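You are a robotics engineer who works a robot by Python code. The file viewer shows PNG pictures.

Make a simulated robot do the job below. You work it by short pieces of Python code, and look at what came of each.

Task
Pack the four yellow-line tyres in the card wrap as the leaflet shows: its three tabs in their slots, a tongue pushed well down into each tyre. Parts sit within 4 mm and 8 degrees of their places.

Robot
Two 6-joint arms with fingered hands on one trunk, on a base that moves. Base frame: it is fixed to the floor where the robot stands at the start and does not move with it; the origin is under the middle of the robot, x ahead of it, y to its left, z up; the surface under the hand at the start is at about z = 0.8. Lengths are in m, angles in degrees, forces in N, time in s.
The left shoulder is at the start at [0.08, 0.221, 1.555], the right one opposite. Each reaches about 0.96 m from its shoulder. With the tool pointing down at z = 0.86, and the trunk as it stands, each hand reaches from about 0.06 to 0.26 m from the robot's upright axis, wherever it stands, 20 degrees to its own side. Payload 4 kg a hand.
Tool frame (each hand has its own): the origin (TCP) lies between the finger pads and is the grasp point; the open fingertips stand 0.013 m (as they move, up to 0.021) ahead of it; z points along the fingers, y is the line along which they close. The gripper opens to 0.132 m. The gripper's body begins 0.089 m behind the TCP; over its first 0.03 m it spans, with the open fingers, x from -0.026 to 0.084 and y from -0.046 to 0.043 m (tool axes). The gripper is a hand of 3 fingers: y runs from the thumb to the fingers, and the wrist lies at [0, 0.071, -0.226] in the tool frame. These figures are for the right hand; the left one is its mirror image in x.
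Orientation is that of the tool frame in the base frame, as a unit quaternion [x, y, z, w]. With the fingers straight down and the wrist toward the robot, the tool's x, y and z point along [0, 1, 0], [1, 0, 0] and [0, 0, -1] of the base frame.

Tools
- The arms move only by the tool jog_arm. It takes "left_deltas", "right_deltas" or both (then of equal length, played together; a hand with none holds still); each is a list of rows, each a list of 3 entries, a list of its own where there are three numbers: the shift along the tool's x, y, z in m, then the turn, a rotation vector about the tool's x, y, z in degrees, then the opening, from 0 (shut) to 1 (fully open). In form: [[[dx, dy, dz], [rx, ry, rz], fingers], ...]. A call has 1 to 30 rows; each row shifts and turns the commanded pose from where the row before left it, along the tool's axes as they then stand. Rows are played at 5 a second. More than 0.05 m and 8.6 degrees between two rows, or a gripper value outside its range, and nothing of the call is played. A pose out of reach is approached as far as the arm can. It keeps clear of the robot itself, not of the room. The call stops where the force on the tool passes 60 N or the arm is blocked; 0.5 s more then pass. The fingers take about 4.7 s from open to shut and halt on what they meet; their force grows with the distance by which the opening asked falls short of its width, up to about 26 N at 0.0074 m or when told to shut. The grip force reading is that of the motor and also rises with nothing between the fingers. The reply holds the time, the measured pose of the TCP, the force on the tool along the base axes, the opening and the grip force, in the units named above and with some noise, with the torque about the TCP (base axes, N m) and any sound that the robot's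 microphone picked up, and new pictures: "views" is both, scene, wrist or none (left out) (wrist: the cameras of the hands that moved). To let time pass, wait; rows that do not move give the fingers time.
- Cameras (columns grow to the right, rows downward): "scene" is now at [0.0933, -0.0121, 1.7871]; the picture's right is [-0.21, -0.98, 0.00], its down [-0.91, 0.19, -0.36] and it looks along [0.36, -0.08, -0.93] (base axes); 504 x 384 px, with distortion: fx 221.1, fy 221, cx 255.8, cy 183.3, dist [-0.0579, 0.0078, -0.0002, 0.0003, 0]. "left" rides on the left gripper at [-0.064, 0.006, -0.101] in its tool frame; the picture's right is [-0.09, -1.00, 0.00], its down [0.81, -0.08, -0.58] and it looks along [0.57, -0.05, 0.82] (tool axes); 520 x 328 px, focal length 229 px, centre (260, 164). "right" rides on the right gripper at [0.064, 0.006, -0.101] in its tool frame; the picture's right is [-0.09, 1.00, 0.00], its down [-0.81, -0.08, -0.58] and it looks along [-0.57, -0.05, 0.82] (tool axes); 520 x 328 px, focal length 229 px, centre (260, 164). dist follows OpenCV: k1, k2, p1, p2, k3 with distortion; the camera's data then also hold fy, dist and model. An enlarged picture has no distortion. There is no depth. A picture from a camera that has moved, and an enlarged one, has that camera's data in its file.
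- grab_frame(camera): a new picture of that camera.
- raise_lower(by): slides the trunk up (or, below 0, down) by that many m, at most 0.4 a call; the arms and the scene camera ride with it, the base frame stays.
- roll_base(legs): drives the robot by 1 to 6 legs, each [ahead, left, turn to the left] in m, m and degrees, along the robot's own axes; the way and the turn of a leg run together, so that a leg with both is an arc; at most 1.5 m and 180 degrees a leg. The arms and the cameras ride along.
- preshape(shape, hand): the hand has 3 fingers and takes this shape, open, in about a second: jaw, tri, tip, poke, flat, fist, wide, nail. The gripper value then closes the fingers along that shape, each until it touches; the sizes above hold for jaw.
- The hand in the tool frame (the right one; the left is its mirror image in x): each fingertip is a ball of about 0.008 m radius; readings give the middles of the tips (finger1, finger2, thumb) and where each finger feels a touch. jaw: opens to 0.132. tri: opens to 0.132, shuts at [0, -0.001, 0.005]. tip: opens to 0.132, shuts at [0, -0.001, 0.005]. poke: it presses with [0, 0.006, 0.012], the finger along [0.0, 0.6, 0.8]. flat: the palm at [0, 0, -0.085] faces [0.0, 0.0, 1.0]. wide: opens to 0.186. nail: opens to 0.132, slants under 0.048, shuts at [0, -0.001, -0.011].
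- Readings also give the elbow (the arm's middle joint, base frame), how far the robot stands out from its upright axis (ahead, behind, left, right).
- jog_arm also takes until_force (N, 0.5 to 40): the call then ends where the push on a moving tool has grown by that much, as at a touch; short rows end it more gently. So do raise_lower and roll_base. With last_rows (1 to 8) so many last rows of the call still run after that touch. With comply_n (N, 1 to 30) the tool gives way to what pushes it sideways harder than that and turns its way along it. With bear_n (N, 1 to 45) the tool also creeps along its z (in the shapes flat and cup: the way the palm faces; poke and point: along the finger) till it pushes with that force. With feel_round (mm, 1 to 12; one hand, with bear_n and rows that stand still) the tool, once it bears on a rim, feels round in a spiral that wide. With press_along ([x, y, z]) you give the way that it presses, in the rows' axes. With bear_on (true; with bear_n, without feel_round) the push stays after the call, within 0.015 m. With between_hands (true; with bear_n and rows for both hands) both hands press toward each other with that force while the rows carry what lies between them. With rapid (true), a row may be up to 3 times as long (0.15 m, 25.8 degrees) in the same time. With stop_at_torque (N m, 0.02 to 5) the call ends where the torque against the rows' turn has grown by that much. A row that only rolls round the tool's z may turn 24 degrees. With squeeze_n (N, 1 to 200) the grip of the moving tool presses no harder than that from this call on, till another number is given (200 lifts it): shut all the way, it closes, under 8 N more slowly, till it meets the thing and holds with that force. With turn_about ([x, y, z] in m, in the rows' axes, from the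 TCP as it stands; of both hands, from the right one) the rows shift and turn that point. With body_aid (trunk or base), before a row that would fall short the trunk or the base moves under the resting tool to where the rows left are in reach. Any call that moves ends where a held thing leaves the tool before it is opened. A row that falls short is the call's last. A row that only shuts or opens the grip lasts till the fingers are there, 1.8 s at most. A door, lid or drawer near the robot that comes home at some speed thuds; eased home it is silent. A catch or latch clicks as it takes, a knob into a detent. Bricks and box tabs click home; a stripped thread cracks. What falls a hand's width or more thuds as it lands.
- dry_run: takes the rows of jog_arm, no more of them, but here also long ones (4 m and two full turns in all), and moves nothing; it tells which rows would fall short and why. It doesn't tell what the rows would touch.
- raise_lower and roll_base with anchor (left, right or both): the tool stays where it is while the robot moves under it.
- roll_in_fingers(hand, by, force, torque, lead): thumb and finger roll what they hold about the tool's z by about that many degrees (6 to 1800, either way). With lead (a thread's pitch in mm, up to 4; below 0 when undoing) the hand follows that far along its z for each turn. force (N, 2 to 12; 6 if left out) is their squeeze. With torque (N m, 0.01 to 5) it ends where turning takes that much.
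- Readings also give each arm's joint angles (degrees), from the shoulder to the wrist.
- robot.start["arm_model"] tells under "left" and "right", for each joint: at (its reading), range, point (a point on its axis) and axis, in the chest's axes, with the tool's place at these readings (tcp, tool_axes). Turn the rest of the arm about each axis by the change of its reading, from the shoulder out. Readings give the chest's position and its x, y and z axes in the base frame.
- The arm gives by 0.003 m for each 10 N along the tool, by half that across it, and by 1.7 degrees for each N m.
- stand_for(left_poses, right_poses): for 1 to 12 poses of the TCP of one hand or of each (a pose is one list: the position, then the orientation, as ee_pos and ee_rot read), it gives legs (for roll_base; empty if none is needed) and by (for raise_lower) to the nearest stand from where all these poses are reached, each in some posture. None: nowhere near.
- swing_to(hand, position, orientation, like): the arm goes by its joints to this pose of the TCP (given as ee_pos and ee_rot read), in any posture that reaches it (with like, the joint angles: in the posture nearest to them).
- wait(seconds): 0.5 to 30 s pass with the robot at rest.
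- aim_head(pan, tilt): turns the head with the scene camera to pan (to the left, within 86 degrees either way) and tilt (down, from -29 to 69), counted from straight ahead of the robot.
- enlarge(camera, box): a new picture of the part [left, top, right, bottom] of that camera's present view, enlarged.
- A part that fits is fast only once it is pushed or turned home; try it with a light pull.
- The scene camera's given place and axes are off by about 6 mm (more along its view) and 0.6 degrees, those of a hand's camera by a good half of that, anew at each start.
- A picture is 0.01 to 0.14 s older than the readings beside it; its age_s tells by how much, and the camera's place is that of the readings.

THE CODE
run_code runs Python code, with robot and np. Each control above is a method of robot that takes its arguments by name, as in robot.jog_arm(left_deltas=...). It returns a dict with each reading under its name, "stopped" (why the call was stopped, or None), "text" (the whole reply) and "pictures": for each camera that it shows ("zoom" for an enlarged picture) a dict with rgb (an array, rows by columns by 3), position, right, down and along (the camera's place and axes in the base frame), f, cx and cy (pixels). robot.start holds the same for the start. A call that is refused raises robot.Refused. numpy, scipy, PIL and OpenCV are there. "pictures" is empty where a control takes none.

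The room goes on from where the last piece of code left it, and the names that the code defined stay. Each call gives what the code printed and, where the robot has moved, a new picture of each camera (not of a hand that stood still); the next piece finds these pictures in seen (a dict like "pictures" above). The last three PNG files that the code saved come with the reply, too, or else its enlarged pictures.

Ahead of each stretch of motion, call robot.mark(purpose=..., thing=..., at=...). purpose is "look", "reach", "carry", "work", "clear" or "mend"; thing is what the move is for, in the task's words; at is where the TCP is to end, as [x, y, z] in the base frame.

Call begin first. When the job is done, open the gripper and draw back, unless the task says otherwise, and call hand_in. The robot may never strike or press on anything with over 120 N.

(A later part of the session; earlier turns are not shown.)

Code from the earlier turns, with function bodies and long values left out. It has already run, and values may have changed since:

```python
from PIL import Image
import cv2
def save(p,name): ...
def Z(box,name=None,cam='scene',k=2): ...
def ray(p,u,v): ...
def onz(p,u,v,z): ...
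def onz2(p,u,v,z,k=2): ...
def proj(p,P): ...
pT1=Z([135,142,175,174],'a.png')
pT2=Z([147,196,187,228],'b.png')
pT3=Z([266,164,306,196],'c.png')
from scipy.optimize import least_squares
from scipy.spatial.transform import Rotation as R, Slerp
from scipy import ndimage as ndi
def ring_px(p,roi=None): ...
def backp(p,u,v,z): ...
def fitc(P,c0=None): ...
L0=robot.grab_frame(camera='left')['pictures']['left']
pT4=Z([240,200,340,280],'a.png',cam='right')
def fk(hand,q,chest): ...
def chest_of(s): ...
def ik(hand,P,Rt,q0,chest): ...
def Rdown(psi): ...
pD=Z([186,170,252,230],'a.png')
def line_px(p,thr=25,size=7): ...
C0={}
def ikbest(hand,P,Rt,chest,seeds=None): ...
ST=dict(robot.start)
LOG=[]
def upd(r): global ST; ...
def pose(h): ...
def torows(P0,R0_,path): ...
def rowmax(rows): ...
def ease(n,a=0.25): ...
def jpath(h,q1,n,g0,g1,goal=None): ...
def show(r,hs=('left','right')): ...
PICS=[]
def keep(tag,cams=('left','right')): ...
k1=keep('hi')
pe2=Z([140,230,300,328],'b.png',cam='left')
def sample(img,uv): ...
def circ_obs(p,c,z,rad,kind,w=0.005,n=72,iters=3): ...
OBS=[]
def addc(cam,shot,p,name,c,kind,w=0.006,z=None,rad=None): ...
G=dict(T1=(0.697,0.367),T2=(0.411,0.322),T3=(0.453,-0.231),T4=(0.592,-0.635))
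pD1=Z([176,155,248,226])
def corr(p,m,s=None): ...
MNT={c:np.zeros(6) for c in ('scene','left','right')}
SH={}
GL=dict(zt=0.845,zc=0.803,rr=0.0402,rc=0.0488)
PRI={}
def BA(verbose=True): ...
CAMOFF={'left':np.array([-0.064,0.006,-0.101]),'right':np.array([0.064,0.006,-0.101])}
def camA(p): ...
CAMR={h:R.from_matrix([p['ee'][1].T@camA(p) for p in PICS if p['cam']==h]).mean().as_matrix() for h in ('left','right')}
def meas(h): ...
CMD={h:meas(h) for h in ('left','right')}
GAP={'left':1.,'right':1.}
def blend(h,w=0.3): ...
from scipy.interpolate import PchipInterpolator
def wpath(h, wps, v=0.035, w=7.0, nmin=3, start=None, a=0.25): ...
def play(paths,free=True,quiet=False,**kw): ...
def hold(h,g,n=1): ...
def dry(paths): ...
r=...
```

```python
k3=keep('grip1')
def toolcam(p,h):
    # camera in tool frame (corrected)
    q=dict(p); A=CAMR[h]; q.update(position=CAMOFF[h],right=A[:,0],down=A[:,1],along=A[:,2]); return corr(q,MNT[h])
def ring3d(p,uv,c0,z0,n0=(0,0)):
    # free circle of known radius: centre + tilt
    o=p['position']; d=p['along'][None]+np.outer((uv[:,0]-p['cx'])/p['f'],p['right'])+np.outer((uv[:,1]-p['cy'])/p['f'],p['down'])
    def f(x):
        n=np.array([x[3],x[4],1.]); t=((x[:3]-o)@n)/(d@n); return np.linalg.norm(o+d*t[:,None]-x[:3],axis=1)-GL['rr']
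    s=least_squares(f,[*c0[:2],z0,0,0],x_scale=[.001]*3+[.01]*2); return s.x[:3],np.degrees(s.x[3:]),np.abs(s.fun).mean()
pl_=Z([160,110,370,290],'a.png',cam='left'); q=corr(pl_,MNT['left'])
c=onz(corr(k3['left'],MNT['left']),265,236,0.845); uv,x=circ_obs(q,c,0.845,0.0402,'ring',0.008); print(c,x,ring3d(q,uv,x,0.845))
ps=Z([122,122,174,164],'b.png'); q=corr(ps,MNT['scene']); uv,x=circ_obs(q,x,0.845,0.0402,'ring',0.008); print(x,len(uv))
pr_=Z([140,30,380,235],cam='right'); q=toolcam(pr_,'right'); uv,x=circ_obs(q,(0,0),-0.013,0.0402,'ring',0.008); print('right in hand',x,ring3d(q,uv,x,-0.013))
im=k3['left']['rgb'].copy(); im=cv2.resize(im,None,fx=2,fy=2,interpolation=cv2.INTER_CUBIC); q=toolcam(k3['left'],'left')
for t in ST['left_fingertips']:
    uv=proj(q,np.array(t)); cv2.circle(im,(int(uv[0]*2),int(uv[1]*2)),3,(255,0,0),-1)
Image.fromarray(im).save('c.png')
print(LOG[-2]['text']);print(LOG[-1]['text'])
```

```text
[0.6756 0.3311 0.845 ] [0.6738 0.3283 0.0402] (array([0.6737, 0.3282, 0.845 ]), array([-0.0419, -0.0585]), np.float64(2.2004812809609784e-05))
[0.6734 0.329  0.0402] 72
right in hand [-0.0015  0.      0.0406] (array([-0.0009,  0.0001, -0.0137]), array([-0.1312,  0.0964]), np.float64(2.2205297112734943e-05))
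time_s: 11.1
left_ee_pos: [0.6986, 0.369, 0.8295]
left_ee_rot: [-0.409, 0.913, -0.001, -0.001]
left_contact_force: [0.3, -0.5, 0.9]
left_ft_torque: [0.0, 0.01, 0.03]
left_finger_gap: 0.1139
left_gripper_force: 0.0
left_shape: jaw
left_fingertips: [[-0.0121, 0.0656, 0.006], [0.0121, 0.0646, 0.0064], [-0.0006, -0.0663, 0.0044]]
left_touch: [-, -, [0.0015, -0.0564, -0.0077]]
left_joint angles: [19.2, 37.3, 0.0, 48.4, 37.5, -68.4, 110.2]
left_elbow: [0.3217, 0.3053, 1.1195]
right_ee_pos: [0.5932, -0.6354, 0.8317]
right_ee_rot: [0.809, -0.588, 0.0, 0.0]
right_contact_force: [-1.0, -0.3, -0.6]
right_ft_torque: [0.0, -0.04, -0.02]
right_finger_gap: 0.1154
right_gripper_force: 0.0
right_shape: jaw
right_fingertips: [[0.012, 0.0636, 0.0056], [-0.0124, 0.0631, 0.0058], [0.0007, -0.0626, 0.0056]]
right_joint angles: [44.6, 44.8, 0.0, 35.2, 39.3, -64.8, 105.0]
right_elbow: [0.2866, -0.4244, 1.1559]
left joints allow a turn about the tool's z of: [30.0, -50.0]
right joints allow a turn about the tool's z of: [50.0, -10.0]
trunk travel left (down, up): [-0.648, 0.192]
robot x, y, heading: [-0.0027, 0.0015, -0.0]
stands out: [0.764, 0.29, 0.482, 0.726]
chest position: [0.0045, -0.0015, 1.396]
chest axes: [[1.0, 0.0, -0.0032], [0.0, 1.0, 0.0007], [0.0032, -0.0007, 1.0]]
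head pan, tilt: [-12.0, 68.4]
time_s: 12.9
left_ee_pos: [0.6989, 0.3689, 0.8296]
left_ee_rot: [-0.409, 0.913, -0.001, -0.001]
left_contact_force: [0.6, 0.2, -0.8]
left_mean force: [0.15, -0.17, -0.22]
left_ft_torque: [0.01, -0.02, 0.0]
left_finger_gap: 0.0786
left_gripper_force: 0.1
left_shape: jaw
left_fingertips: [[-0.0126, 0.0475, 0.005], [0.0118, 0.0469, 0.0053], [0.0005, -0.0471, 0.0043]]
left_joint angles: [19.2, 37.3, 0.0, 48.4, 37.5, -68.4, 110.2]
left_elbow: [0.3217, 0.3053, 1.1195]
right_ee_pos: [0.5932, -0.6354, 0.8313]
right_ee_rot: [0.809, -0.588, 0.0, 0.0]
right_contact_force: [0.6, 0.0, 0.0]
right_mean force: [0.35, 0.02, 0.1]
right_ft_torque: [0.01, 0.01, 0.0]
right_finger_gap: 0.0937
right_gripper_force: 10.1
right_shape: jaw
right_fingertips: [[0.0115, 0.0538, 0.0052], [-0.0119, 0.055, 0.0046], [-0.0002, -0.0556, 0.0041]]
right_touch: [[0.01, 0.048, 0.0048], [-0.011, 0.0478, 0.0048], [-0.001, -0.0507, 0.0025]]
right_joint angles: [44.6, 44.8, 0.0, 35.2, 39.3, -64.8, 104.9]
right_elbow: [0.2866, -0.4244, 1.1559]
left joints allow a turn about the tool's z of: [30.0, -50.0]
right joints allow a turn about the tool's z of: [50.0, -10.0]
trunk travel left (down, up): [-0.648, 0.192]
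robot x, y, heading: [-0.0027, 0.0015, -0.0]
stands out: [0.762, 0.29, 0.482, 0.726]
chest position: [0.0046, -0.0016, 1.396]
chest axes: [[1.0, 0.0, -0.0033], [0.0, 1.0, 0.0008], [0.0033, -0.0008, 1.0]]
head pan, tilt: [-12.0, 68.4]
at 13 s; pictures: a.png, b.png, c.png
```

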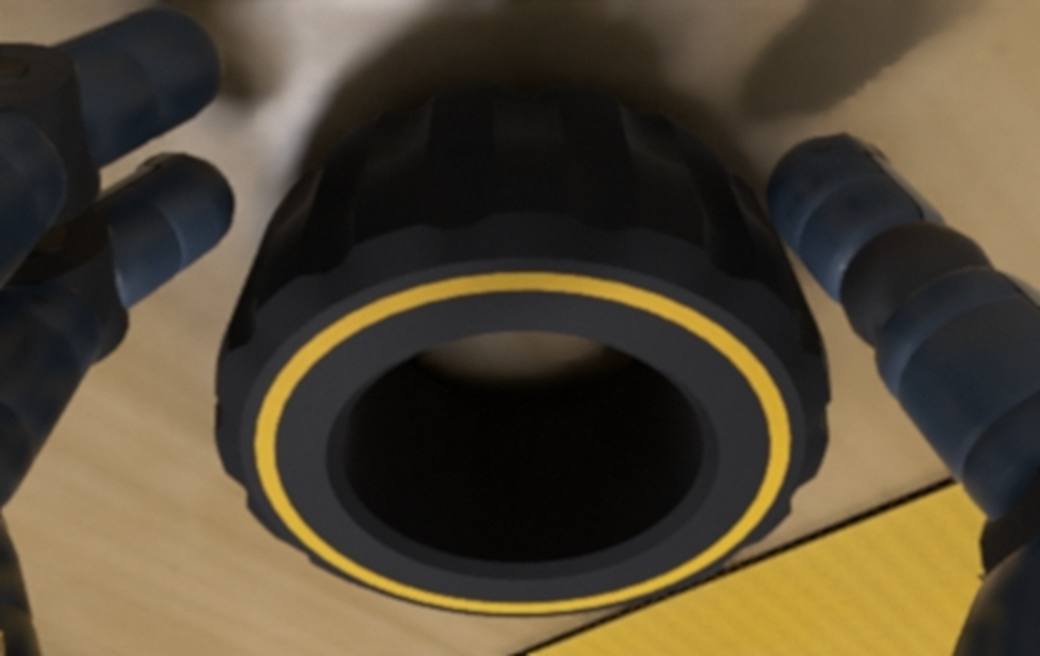

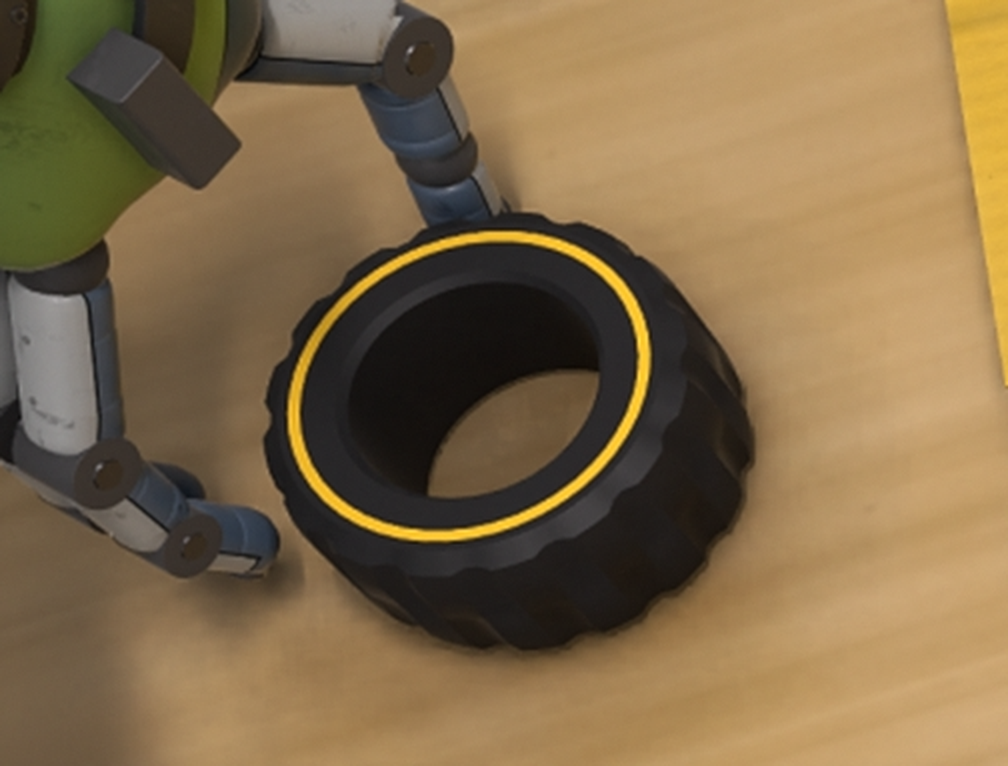

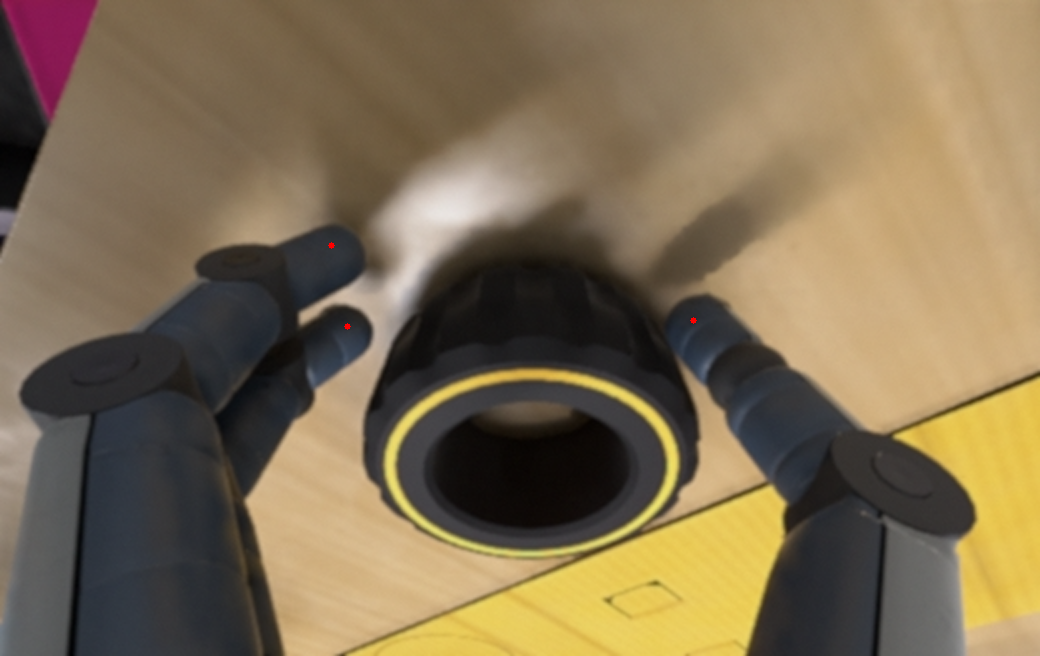

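```python
T1n=np.array([0.6737,0.3285])
robot.mark(purpose='mend',thing='yellow-line tyre that slid from the left hand',at=[*T1n,0.831])
P,Rt=CMD['left']; d=Rt.T@(np.r_[T1n,0.831]-P); print(d)
path=hold('left',0.95)+wpath('left',[(P+Rt@[d[0]*0.4,d[1]*0.8,d[2]],None,0.95),((*T1n,0.831),Rdown(138),0.92)],v=0.015,start=(P,Rt,0.95))
r=play({'left':path})
def inhand(h,name=None,c=(0,0),z=-0.014):
    p=Z([140,30,380,235],name,cam=h); q=toolcam(p,h); uv,x=circ_obs(q,c,z,0.0402,'ring',0.009)
    if uv is None: print('no ring'); return None
    o=ring3d(q,uv,x,z); print(h,'ring in tool',o,len(uv)); return o
o=inhand('left')
if o is not None and np.linalg.norm(o[0][:2])<0.004:
    r=play({'left':hold('left',0.6,2)},squeeze_n=10); oL=inhand('left')
```

```text
[ 0.046  -0.008  -0.0001]
t 15.2 stopped None
left [0.6733 0.3265 0.8312] y [-0.7462  0.6657 -0.0018] z [ 0.0008 -0.0018 -1.    ] F [-0.1, 0.3, 0.0] gap 0.1208 grip 0.1 q [16.1, 29.2, 0.0, 62.2, 35.4, -71.0, 116.4]
right_touch [[0.0108, 0.0481, 0.0057], [-0.0108, 0.0474, 0.0049], [-0.0014, -0.0499, 0.0033]]
left joints allow a turn about the tool's z of [60.0, -40.0]
left ring in tool (array([-0.0008,  0.0008, -0.0147]), array([-0.026 ,  0.2203]), np.float64(3.0069545900587836e-05)) 69
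t 16.4 stopped None
left [0.673  0.3266 0.8309] y [-0.7462  0.6657 -0.001 ] z [-0.001  -0.0026 -1.    ] F [-0.5, -0.3, -0.8] gap 0.0943 grip 10.2 q [16.1, 29.2, 0.0, 62.1, 35.4, -71.1, 116.4]
left_mean force [-0.2, -0.16, 0.05]
left_touch [[-0.01, 0.0493, 0.0046], [0.0102, 0.0481, 0.0048], [-0.0007, -0.0488, 0.0046]]
right_mean force [0.13, -0.07, 0.08]
right_touch [[0.0096, 0.0474, 0.0047], [-0.0109, 0.0482, 0.0045], [-0.0011, -0.0503, 0.0033]]
left joints allow a turn about the tool's z of [60.0, -40.0]
left ring in tool (array([-0.0012,  0.0005, -0.0152]), array([-0.1028,  0.075 ]), np.float64(2.7367964833343588e-05)) 68
at 16 s; pictures: scene, left, 063_zoom.png, 066_zoom.png
```

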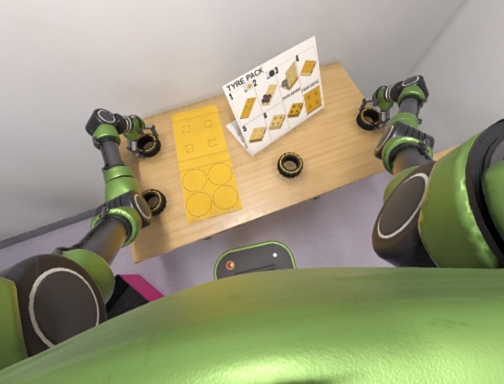

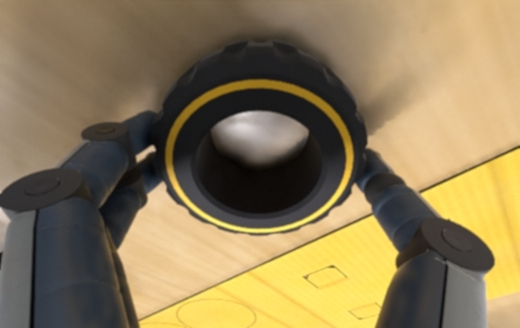

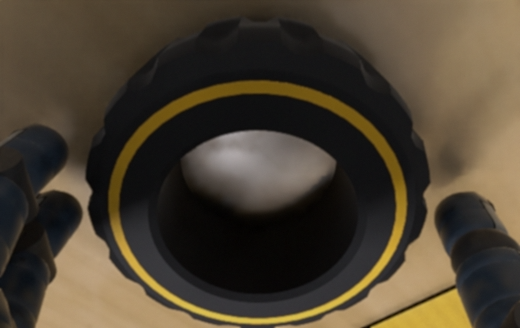

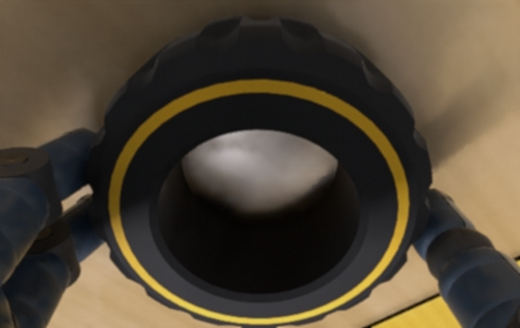

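```python
P,Rt=CMD['right']
RF=Rdown(-92); tgt=np.r_[G['FR'],0.85]-RF@[-0.0009,0,0]
path=wpath('right',[(P+[-0.008,0.02,0.035],Rdown(-160),None),((0.52,-0.40,0.905),Rdown(-142),None),((0.468,-0.13,0.90),Rdown(-112),None),((0.478,0.03,0.875),Rdown(-94),None),(tgt,RF,None)],v=0.042)
dry({'right':path})
robot.mark(purpose='carry',thing='yellow-line tyre to the far right circle of the card wrap',at=[*G['FR'],0.834])
r=play({'right':path})
oR=inhand('right','a.png'); k=keep('FRhover',('right',))
```

```text
right 24 rows, max (np.float64(0.045506192353900306), np.float64(4.567457101573513))
every row is in reach
right fingertips at the last pose, as now bent (base frame): [[0.495, -0.003, 0.843], [0.471, -0.002, 0.843], [0.487, 0.108, 0.844]]
t 22.4 stopped None
right [0.4854 0.052  0.8486] y [-0.036  -0.9994 -0.0021] z [ 0.006   0.0019 -1.    ] F [0.7, -0.3, -0.3] gap 0.0935 grip 9.8 q [-26.8, 10.4, 0.0, 92.9, 34.5, -82.4, 120.6]
left_touch [[-0.0121, 0.0491, 0.0053], [0.01, 0.0473, 0.0058], [-0.0007, -0.0485, 0.0045]]
right_touch [[0.0098, 0.0481, 0.0053], [-0.0112, 0.048, 0.0047], [-0.0015, -0.0508, 0.0022]]
right joints allow a turn about the tool's z of [40.0, -50.0]
right ring in tool (array([-0.0009,  0.    , -0.0137]), array([-0.0813,  0.1046]), np.float64(1.8376823586288887e-05)) 72
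at 22 s; pictures: scene, right, a.png
```

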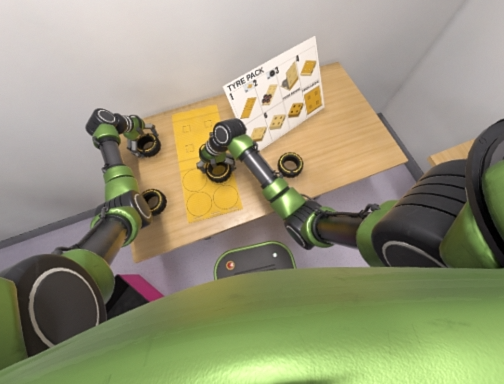

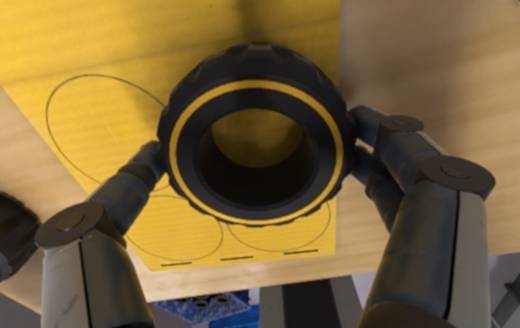

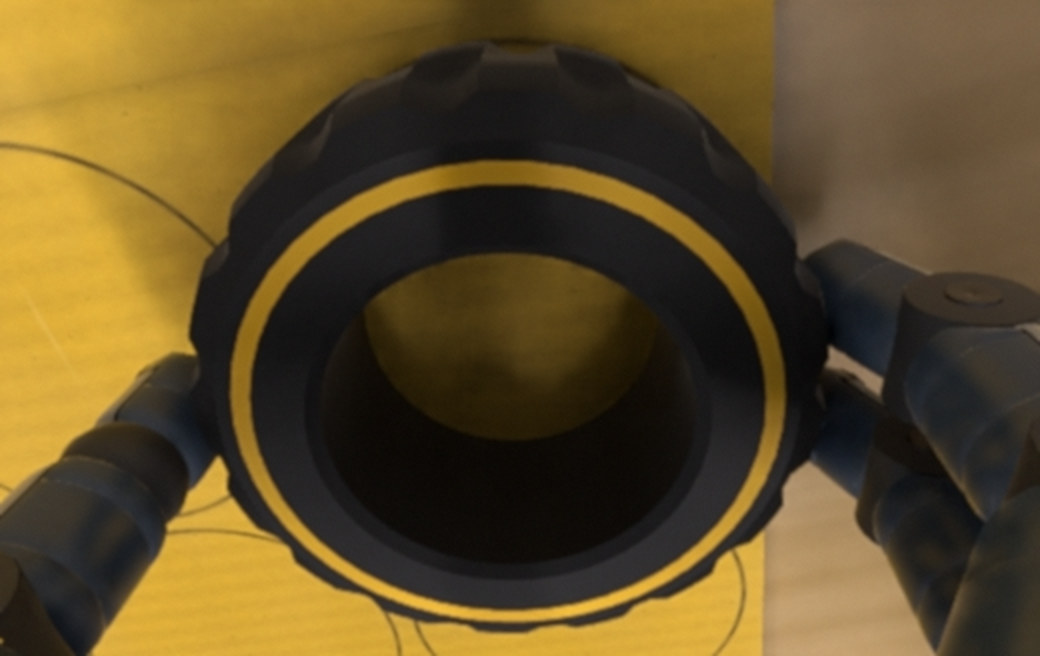

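```python
CN=('FL','FR','NL','NR')
cc=np.mean([G[n] for n in CN],0); ex=(G['FL']+G['FR']-G['NL']-G['NR'])/2; th0=np.arctan2(ex[1],ex[0])
def rot2(t): return np.array([[np.cos(t),-np.sin(t)],[np.sin(t),np.cos(t)]])
CL={n:rot2(th0).T@(G[n]-cc) for n in CN}; print(cc,np.degrees(th0),CL)
CARD=[cc.copy(),th0]
def cardfit(h,names):
    obs=[]; full=corr(robot.grab_frame(camera=h)['pictures'][h],MNT[h])
    for n in names:
        c=CARD[0]+rot2(CARD[1])@CL[n]; a=np.linspace(0,6.28,20)
        uv=proj(full,np.c_[c[0]+.056*np.cos(a),c[1]+.056*np.sin(a),np.full(20,GL['zc'])]); H,W=full['rgb'].shape[:2]
        box=[max(0,uv[:,0].min()),max(0,uv[:,1].min()),min(W,uv[:,0].max()),min(H,uv[:,1].max())]
        if box[2]-box[0]<20 or box[3]-box[1]<15: continue
        q=corr(Z([int(b) for b in box],cam=h),MNT[h]); uv,x=circ_obs(q,c,GL['zc'],GL['rc'],'circ',0.004)
        if uv is not None and abs(x[2]-GL['rc'])<0.002: obs.append((n,q,uv)); print(' ',n,len(uv),x,x[:2]-c)
    def f(x):
        return np.concatenate([np.linalg.norm(backp(q,uv[:,0],uv[:,1],x[3])[:,:2]-(x[:2]+rot2(x[2])@CL[n]),axis=1)-GL['rc'] for n,q,uv in obs]+[[(x[2]-CARD[1])*0.05]])
    s=least_squares(f,[*CARD[0],CARD[1],GL['zc']],loss='cauchy',f_scale=0.0005,x_scale=[.001,.001,.01,.001]); x=s.x
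    print('card',x[:2],np.degrees(x[2]),x[3],np.abs(s.fun).mean())
    A=camA(robot.grab_frame(camera=h)['pictures'][h]); R2=A@CAMR[h].T; P2=robot.grab_frame(camera=h)['pictures'][h]['position']-R2@CAMOFF[h]
    return x,(P2,R2)
x,(P2,R2)=cardfit('right',('FL','NL','NR'))
ringw=P2+R2@oR[0]; dFR=x[:2]+rot2(x[2])@CL['FR']-ringw[:2]; print(ringw,dFR,'ring over card',ringw[2]-x[3],CMD['right'])
```

```text
[0.4296 0.1009] 2.595007029766693 {'FL': array([0.051 , 0.0521]), 'FR': array([ 0.051 , -0.0521]), 'NL': array([-0.051 ,  0.0521]), 'NR': array([-0.051 , -0.0521])}
  FL 42 [0.4789 0.1533 0.0484] [ 0.0007 -0.0019]
  NL 39 [0.3767 0.1486 0.0485] [ 0.0003 -0.002 ]
  NR 37 [0.3812 0.0443 0.0486] [ 0.0003 -0.0022]
card [0.4303 0.0986] 2.556591950380352 0.8064694446528583 5.96417850429385e-05
[0.4847 0.05   0.8623] [-0.0011 -0.0011] ring over card 0.055844992755502254 (array([0.4843, 0.0511, 0.8496]), array([[ 0.9994, -0.0354,  0.0017],
       [-0.0354, -0.9994,  0.0005],
       [ 0.0016, -0.0005, -1.    ]]))
at 22 s; pictures: 075_zoom.png, 076_zoom.png, 077_zoom.png
```

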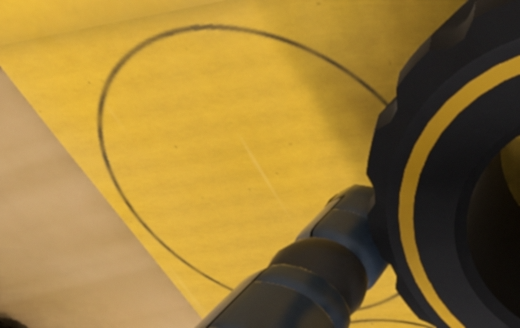

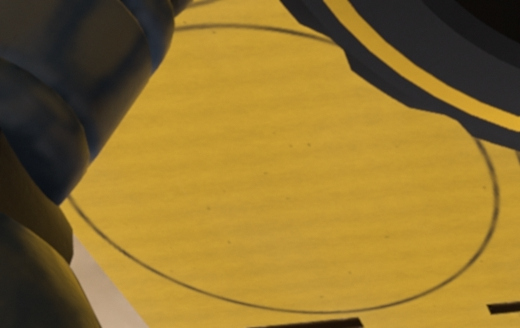

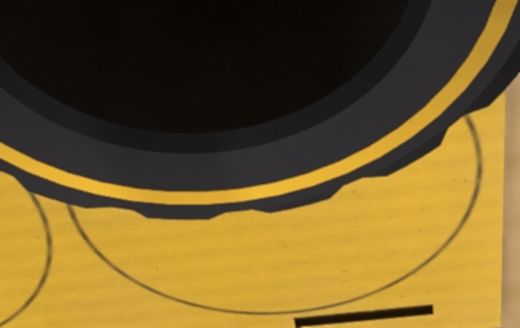

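```python
P,Rt=CMD['right']
r=play({'right':wpath('right',[(P+[*dFR,-0.009],None,None),(P+[*dFR,-0.016],None,None)],v=0.005)},until_force=4)
oR=inhand('right'); x,(P2,R2)=cardfit('right',('FL','NL','NR'))
ringw=P2+R2@oR[0]; print(x[:2]+rot2(x[2])@CL['FR']-ringw[:2],'ring over card',ringw[2]-x[3])
save(robot.grab_frame(camera='right')['pictures']['right'],'a.png')
```

```text
t 24.2 stopped stopped in row 5 (right hand): the force on the tool changed by as much as was asked; the commanded pose now lies on the row's line, as far along as the tool got
right [0.4845 0.0502 0.8333] y [-0.036  -0.9994 -0.0021] z [ 0.006   0.0019 -1.    ] F [0.9, 0.0, 0.0] gap 0.093 grip 10.0 q [-26.7, 9.9, 0.0, 91.2, 34.7, -80.6, 119.3]
left_touch [[-0.0109, 0.0489, 0.0051], [0.0102, 0.0475, 0.0052], [-0.0019, -0.0491, 0.0031]]
right_touch [[0.0099, 0.0477, 0.0048], [-0.0113, 0.0492, 0.0061], [-0.0009, -0.0503, 0.0036]]
right joints allow a turn about the tool's z of [40.0, -60.0]
stopped in row 5 (right hand) the force on the tool changed by as much as was asked; the commanded pose now lies on the row's line, as far along as the tool got
right ring in tool (array([-0.0008,  0.0001, -0.0139]), array([-0.3531,  0.1633]), np.float64(2.342260208088292e-05)) 72
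  FL 44 [0.4795 0.1534 0.0478] [ 0.0013 -0.0018]
  NL 45 [0.3784 0.1492 0.048 ] [ 0.0021 -0.0014]
  NR 43 [0.3828 0.0462 0.048 ] [ 0.0018 -0.0004]
card [0.4298 0.1003] 2.37676195450449 0.8047549318442827 7.825042161335786e-05
[-0.0002  0.0003] ring over card 0.04177617018239821
at 24 s; pictures: scene, right, a.png
```

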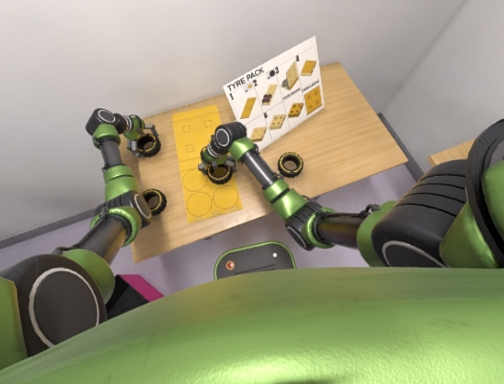

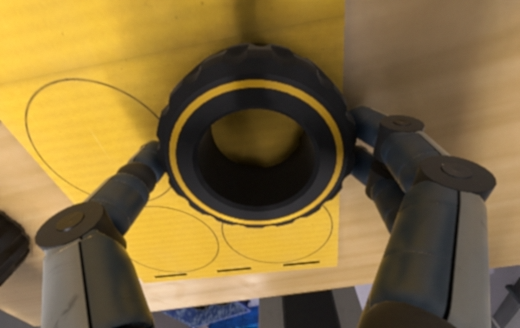

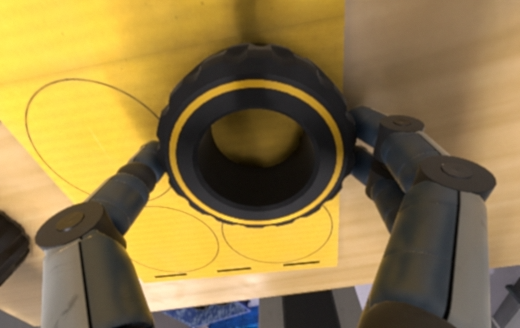

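```python
P,Rt=CMD['right']
robot.mark(purpose='clear',thing='yellow-line tyre on the far right circle',at=P.tolist())
r=play({'right':hold('right',0.87)},quiet=True)
P,Rt=CMD['right']
robot.mark(purpose='reach',thing='near right yellow-line tyre',at=[*G['T3'],0.832])
path=wpath('right',[(P+[0,0,0.042],None,0.93),((0.47,-0.03,0.90),Rdown(-102),1),((0.452,-0.19,0.90),Rdown(-122),1),((*G['T3'],0.872),Rdown(-125),1),((*G['T3'],0.832),None,0.92)],v=0.028)
r=play({'right':path})
o=inhand('right')
if o is not None and np.linalg.norm(o[0][:2])<0.004:
    r=play({'right':hold('right',0.6,2)},squeeze_n=10); oR=inhand('right')
def scene_check(rings,circs,name='a.png',box=[172,150,252,228]):
    p=Z(box,name); q=corr(p,MNT['scene']); out={}
    for n in rings:
        uv,x=circ_obs(q,CARD[0]+rot2(CARD[1])@CL[n],0.8475,0.0402,'ring',0.006); out[n]=x
        if uv is not None: print('ring',n,len(uv),x,x[:2]-G[n])
    for n in circs:
        uv,x=circ_obs(q,CARD[0]+rot2(CARD[1])@CL[n],0.8058,0.0484,'circ',0.004); out[n]=x
        if uv is not None: print('circle',n,len(uv),x,x[:2]-G[n])
    return q,out
_=scene_check(['FR'],['FL','NL','NR'])
```

```text
t 29.6 stopped None
right [ 0.448  -0.23    0.8358] y [-0.5708 -0.8211  0.0019] z [-0.0006 -0.0019 -1.    ] F [-0.2, 0.6, -0.4] gap 0.1237 grip 7.4 q [11.7, -7.2, 0.0, 110.7, 36.3, -86.1, 116.3]
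left_touch [[-0.0107, 0.0489, 0.0047], [0.0099, 0.0479, 0.0054], [-0.0008, -0.049, 0.0042]]
right joints allow a turn about the tool's z of [50.0, -40.0]
right ring in tool (array([ 0.0013, -0.0013, -0.01  ]), array([-0.1233,  0.0247]), np.float64(2.2441636800984025e-05)) 72
t 31.1 stopped None
right [ 0.4485 -0.2313  0.8342] y [-0.5708 -0.8211  0.0019] z [-0.0006 -0.0019 -1.    ] F [-1.0, 1.0, -0.6] gap 0.0922 grip 10.1 q [11.8, -7.2, 0.0, 110.6, 36.3, -86.1, 116.2]
left_mean force [0.15, -0.06, 0.32]
left_touch [[-0.011, 0.0489, 0.0046], [0.0096, 0.0489, 0.0053], [-0.0014, -0.0489, 0.0038]]
right_mean force [0.0, 0.07, 0.2]
right_touch [[0.0097, 0.0491, 0.0056], [-0.0112, 0.0475, 0.0053], [-0.0007, -0.0502, 0.0046]]
right joints allow a turn about the tool's z of [50.0, -40.0]
right ring in tool (array([ 0.0007,  0.0004, -0.0111]), array([-0.0976, -0.405 ]), np.float64(2.283157878682245e-05)) 72
ring FR 72 [0.4824 0.0503 0.0403] [-0.0005 -0.0008]
circle FL 69 [0.478  0.1553 0.0485] [-0.0003  0.0001]
circle NL 69 [0.3759 0.1507 0.0485] [-0.0004  0.0001]
circle NR 67 [0.3807 0.0467 0.0484] [-0.0003  0.0001]
at 31 s; pictures: scene, right, a.png
```

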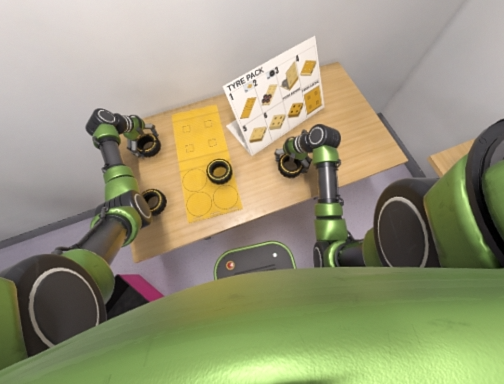

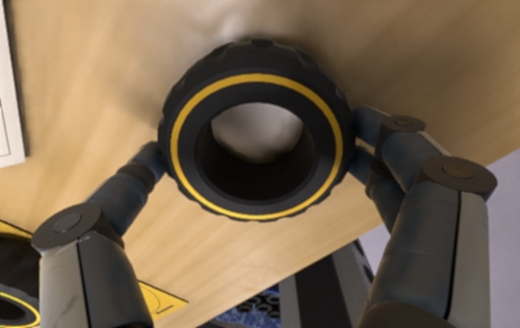

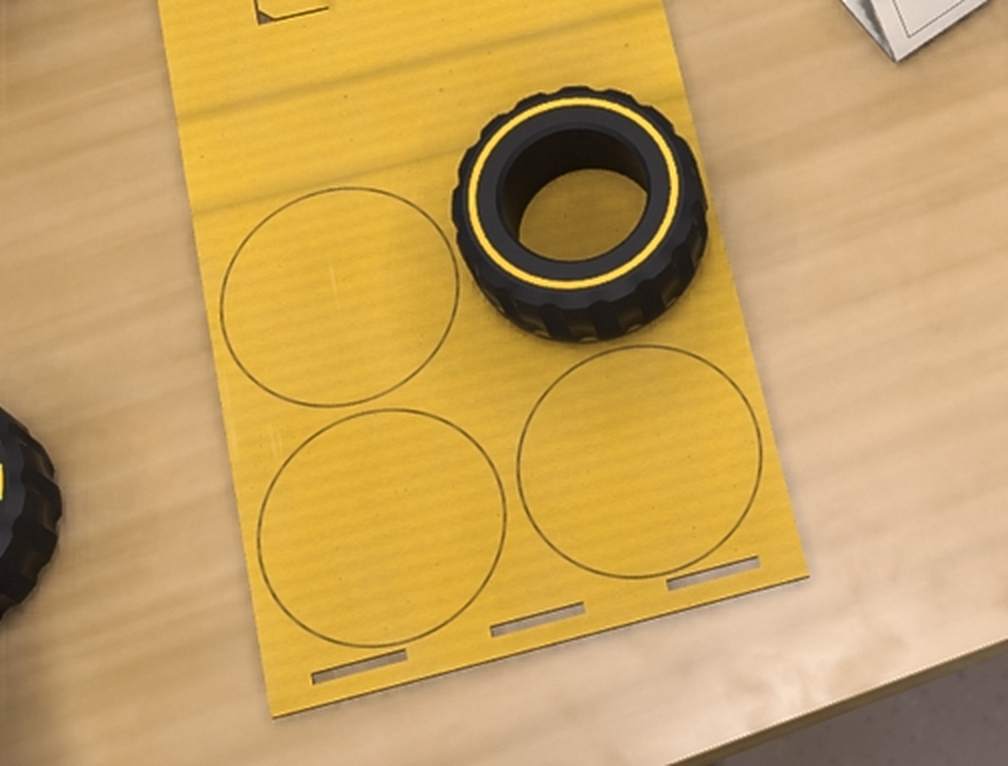

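```python
P,Rt=CMD['right']
RF=Rdown(-95); tgt=np.r_[G['NR'],0.852]-RF@[oR[0][0],oR[0][1],0]+[-0.003,0,0]
path=wpath('right',[(P+[-0.008,0.015,0.022],Rdown(-123),None),((0.385,-0.08,0.872),Rdown(-107),None),(tgt,RF,None)],v=0.032)
robot.mark(purpose='carry',thing='yellow-line tyre to the near right circle of the card wrap',at=[*G['NR'],0.837])
r=play({'right':path})
oR=inhand('right'); x,(P2,R2)=cardfit('right',('FL','NL','NR'))
ringw=P2+R2@oR[0]; dd=x[:2]+rot2(x[2])@CL['NR']-ringw[:2]; print(dd,'ring over card',ringw[2]-x[3],'by pose',G['NR']-(CMD['right'][0]+CMD['right'][1]@oR[0])[:2])
save(robot.grab_frame(camera='right')['pictures']['right'],'a.png')
```

```text
t 34.3 stopped None
right [0.3768 0.0482 0.8527] y [-0.0879 -0.9961  0.002 ] z [-0.0001 -0.002  -1.    ] F [1.3, 0.4, 0.5] gap 0.0922 grip 10.2 q [-34.5, -4.0, 0.0, 110.5, 30.0, -79.8, 131.2]
left_touch [[-0.0115, 0.0491, 0.0047], [0.01, 0.0492, 0.0051], [-0.002, -0.0486, 0.004]]
right_touch [[0.0098, 0.0491, 0.0045], [-0.0118, 0.0476, 0.0053], [-0.0011, -0.05, 0.0041]]
right joints allow a turn about the tool's z of [30.0, -50.0]
right ring in tool (array([ 0.0009,  0.0007, -0.0111]), array([-0.6607, -0.4961]), np.float64(2.1328525268249276e-05)) 72
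  FL 22 [0.4776 0.1537 0.0483] [-0.0006 -0.0015]
  NL 43 [0.376  0.1492 0.0482] [-0.0003 -0.0013]
card [0.429  0.0999] 2.52800566168428 0.8055110618853013 2.5771298020080657e-05
[ 0.0024 -0.0006] ring over card 0.05799659260602441 by pose [0.003  0.0001]
at 34 s; pictures: scene, right, a.png
```

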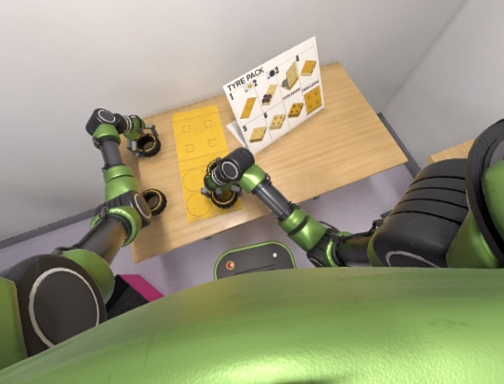

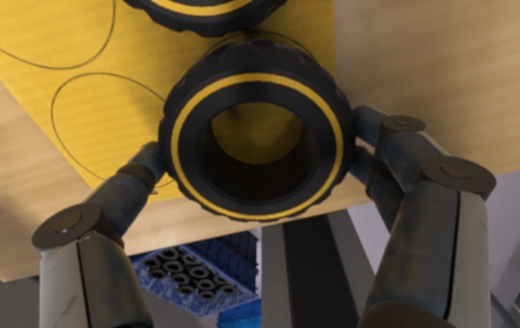

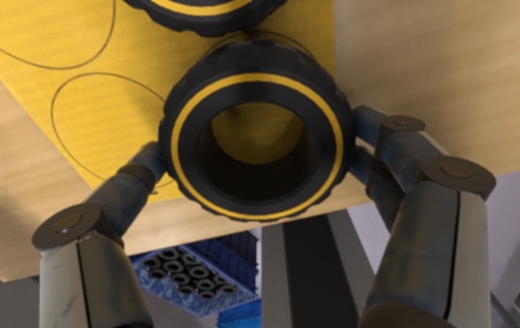

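```python
P,Rt=CMD['right']; dd=np.array([0.0026,-0.0002])
r=play({'right':wpath('right',[(P+[*dd,-0.009],None,None),(P+[*dd,-0.0165],None,None)],v=0.005)},until_force=4)
oR=inhand('right'); x,(P2,R2)=cardfit('right',('FL','NL'))
ringw=P2+R2@oR[0]; e_=x[:2]+rot2(x[2])@CL['NR']-ringw[:2]; hh=ringw[2]-x[3]; print(e_,'ring over card',hh)
if np.linalg.norm(e_)<0.0015 and hh<0.0435:
    P,Rt=CMD['right']
    robot.mark(purpose='clear',thing='yellow-line tyre on the near right circle',at=[0.38,-0.14,0.91])
    play({'right':hold('right',0.87)},quiet=True)
    P,Rt=CMD['right']
    r=play({'right':wpath('right',[(P+[0,0,0.04],None,None),((0.38,-0.03,0.905),Rdown(-102),None),((0.38,-0.14,0.91),Rdown(-112),None)],v=0.03)})
    _=scene_check(['FR','NR'],['FL','NL'])
```

```text
t 35.7 stopped None
right [0.3797 0.048  0.8372] y [-0.0879 -0.9961  0.002 ] z [-0.0001 -0.002  -1.    ] F [0.0, 0.0, 1.6] gap 0.0922 grip 9.9 q [-34.1, -4.2, 0.0, 108.0, 30.4, -77.7, 129.6]
left_touch [[-0.0116, 0.0489, 0.0054], [0.0102, 0.0488, 0.0051], [-0.0009, -0.0493, 0.0042]]
right_touch [[0.0098, 0.0491, 0.005], [-0.0111, 0.048, 0.0049], [-0.0007, -0.0502, 0.0039]]
right joints allow a turn about the tool's z of [30.0, -60.0]
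right ring in tool (array([ 0.0008,  0.0006, -0.0113]), array([-0.2241, -0.3469]), np.float64(2.182402449622994e-05)) 72
  FL 20 [0.4778 0.1529 0.0483] [-0.0004 -0.0023]
  NL 44 [0.3762 0.1484 0.0482] [-0.0001 -0.0022]
card [0.4291 0.0991] 2.5233568445136907 0.8055667778401983 3.749870338745888e-05
[0.0001 0.0003] ring over card 0.042419821577804884
t 39.7 stopped None
right [ 0.3804 -0.1396  0.9107] y [-0.3694 -0.9293 -0.0012] z [-0.0036  0.0027 -1.    ] F [0.3, -0.1, -0.2] gap 0.1145 grip 0.1 q [-3.0, -13.5, 0.0, 129.4, 36.0, -95.3, 124.9]
left_touch [[-0.011, 0.0491, 0.0053], [0.0096, 0.0479, 0.0053], [-0.0013, -0.049, 0.0048]]
right joints allow a turn about the tool's z of [40.0, -30.0]
ring FR 72 [0.4825 0.0504 0.0403] [-0.0004 -0.0008]
ring NR 72 [0.3804 0.0464 0.0403] [-0.0006 -0.0001]
circle FL 69 [0.4781 0.1554 0.0485] [-0.0001  0.0002]
circle NL 65 [0.376  0.1507 0.0485] [-0.0003  0.0002]
at 40 s; pictures: scene, right, a.png
```

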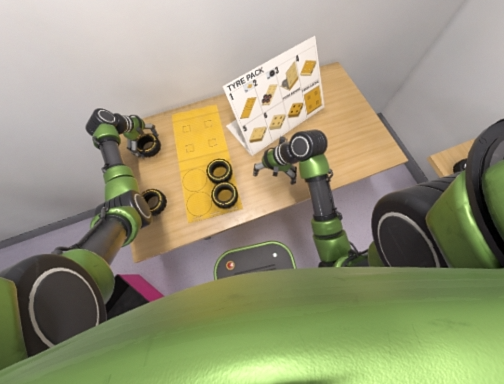

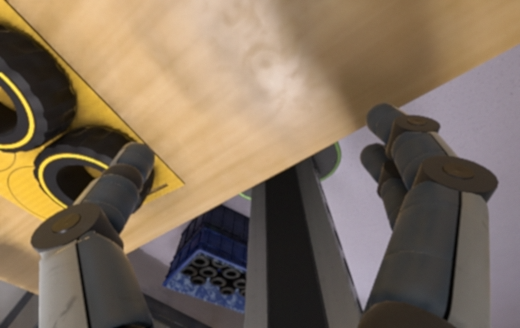

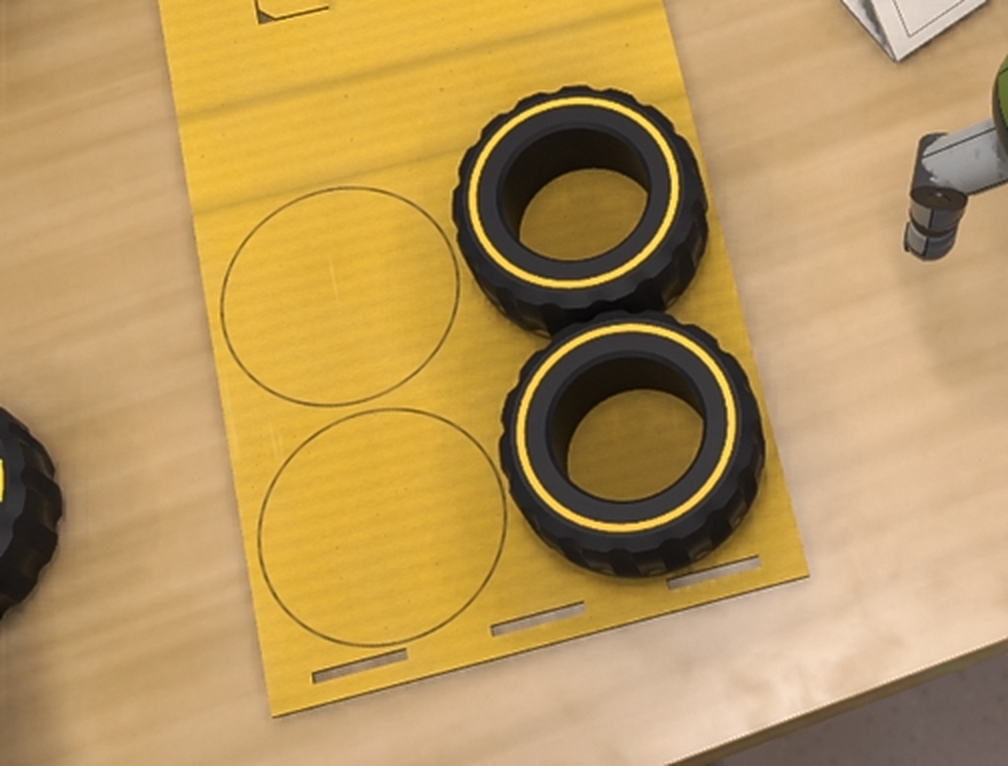

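```python
P,Rt=CMD['left']
RF=Rdown(138); tgt=np.r_[G['FL'],0.85]-RF@[oL[0][0],oL[0][1],0]+[0,0.003,0]
path=wpath('left',[(P+[-0.015,-0.012,0.022],None,None),((0.53,0.205,0.872),None,None),(tgt,RF,None)],v=0.032)
robot.mark(purpose='carry',thing='yellow-line tyre to the far left circle of the card wrap',at=[*G['FL'],0.834])
r=play({'left':path})
def ringfit(h,c,z=0.8475):
    full=corr(robot.grab_frame(camera=h)['pictures'][h],MNT[h]); a=np.linspace(0,6.28,20)
    uv=proj(full,np.c_[c[0]+.05*np.cos(a),c[1]+.05*np.sin(a),np.full(20,z)]); H,W=full['rgb'].shape[:2]
    box=[max(0,uv[:,0].min()),max(0,uv[:,1].min()),min(W,uv[:,0].max()),min(H,uv[:,1].max())]
    q=corr(Z([int(b) for b in box],cam=h),MNT[h]); uv,x=circ_obs(q,c,z,GL['rr'],'ring',0.006)
    if uv is None: return None
    return x,ring3d(q,uv,x,z),len(uv)
oL=inhand('left'); x,(P2,R2)=cardfit('left',('FL','NL'))
ringw=P2+R2@oL[0]; dd=x[:2]+rot2(x[2])@CL['FL']-ringw[:2]; print(dd,'ring over card',ringw[2]-x[3],'by pose',G['FL']-(CMD['left'][0]+CMD['left'][1]@oL[0])[:2])
print(ringw,ringfit('left',G['FR']),ringfit('left',G['NR']))
save(robot.grab_frame(camera='left')['pictures']['left'],'a.png')
```

```text
t 43.4 stopped None
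left [0.4782 0.1558 0.8502] y [-0.7462  0.6657 -0.001 ] z [-0.001  -0.0026 -1.    ] F [0.1, 0.9, -0.1] gap 0.0938 grip 10.5 q [-2.8, -5.1, 0.0, 110.9, 25.0, -74.2, 141.0]
left_touch [[-0.0109, 0.0492, 0.0049], [0.0102, 0.049, 0.0046], [-0.0002, -0.0482, 0.0035]]
left joints allow a turn about the tool's z of [70.0, -20.0]
left ring in tool (array([-0.0014,  0.0007, -0.0151]), array([0.5631, 0.1082]), np.float64(2.7997134686268838e-05)) 67
  NL 17 [0.3767 0.1498 0.0486] [ 0.0004 -0.0008]
card [0.4304 0.1002] 2.595007029802295 0.8065138997549387 1.193392395187144e-05
[-0.0002 -0.0026] ring over card 0.05864944085741075 by pose [-0.0003 -0.0029]
[0.4793 0.1571 0.8652] None (array([0.3797, 0.0438, 0.0406]), (array([0.3811, 0.0454, 0.8485]), array([ 0.0377, -0.0178]), np.float64(1.856574905092516e-05)), 72)
at 43 s; pictures: scene, left, a.png
```

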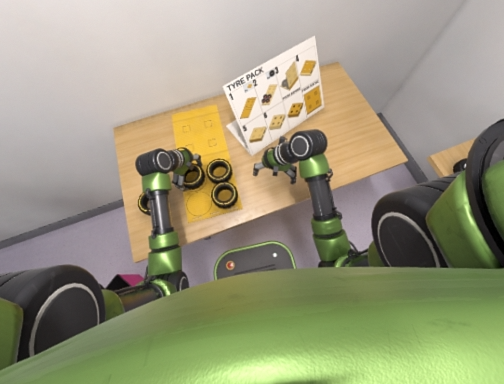

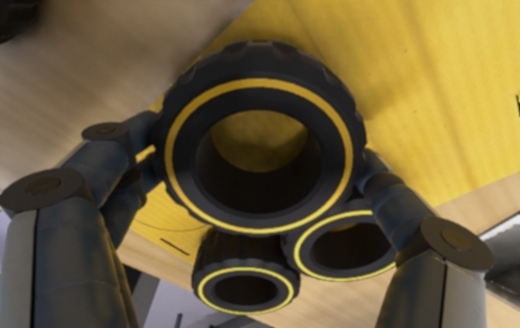

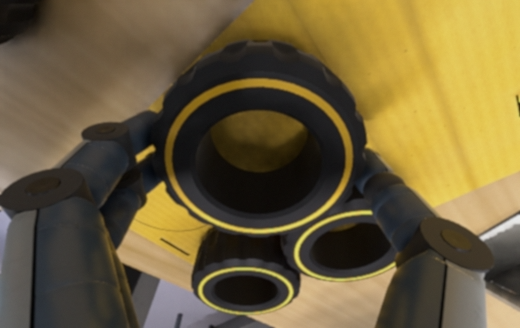

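```python
P,Rt=CMD['left']; dd=np.array([-0.0004,-0.0027])
r=play({'left':wpath('left',[(P+[*dd,-0.009],None,None),(P+[*dd,-0.017],None,None)],v=0.005)},until_force=4)
def camtcp(h):
    p=robot.grab_frame(camera=h)['pictures'][h]; R2=camA(p)@CAMR[h].T; return p['position']-R2@CAMOFF[h],R2
oL=inhand('left'); P2,R2=camtcp('left'); ringw=P2+R2@oL[0]; nr=ringfit('left',G['NR'])[1][0]
e_=(nr[:2]+[0.0003,0.0003]+G['FL']-G['NR'])-ringw[:2]; hh=ringw[2]-nr[2]; print(e_,hh)
if np.linalg.norm(e_)<0.0016 and hh<0.0015:
    P,Rt=CMD['left']
    robot.mark(purpose='clear',thing='yellow-line tyre on the far left circle',at=P.tolist())
    play({'left':hold('left',0.85)},quiet=True)
    P,Rt=CMD['left']
    robot.mark(purpose='reach',thing='near left yellow-line tyre',at=[*G['T2'],0.832])
    r=play({'left':wpath('left',[(P+[0,0,0.042],None,0.88),((0.462,0.195,0.895),None,1),((0.425,0.295,0.895),None,1),((*G['T2'],0.872),None,1),((*G['T2'],0.832),Rdown(138),0.92)],v=0.026)})
    o=inhand('left')
    if o is not None and np.linalg.norm(o[0][:2])<0.004:
        r=play({'left':hold('left',0.6,2)},squeeze_n=10); oL=inhand('left')
    _=scene_check(['FR','NR','FL'],['NL'])
```

```text
t 44.8 stopped None
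left [0.4774 0.1531 0.8326] y [-0.7462  0.6657 -0.001 ] z [-0.001  -0.0026 -1.    ] F [-0.2, 0.2, -1.0] gap 0.0938 grip 10.4 q [-3.3, -5.6, 0.0, 108.6, 25.1, -71.5, 140.2]
left_touch [[-0.0108, 0.0489, 0.005], [0.01, 0.0484, 0.005], [-0.0015, -0.0495, 0.0041]]
left joints allow a turn about the tool's z of [70.0, -20.0]
left ring in tool (array([-0.0013,  0.0006, -0.0152]), array([0.2564, 0.1307]), np.float64(2.679725751302109e-05)) 68
Traceback (most recent call last):
  File "code24", line 6, in <module>
    oL=inhand('left'); P2,R2=camtcp('left'); ringw=P2+R2@oL[0]; nr=ringfit('left',G['NR'])[1][0]
                                                                   ~~~~~~~~~~~~~~~~~~~~~~~^^^
TypeError: 'NoneType' object is not subscriptable
at 45 s; pictures: scene, left, 142_zoom.png, 145_zoom.png
```

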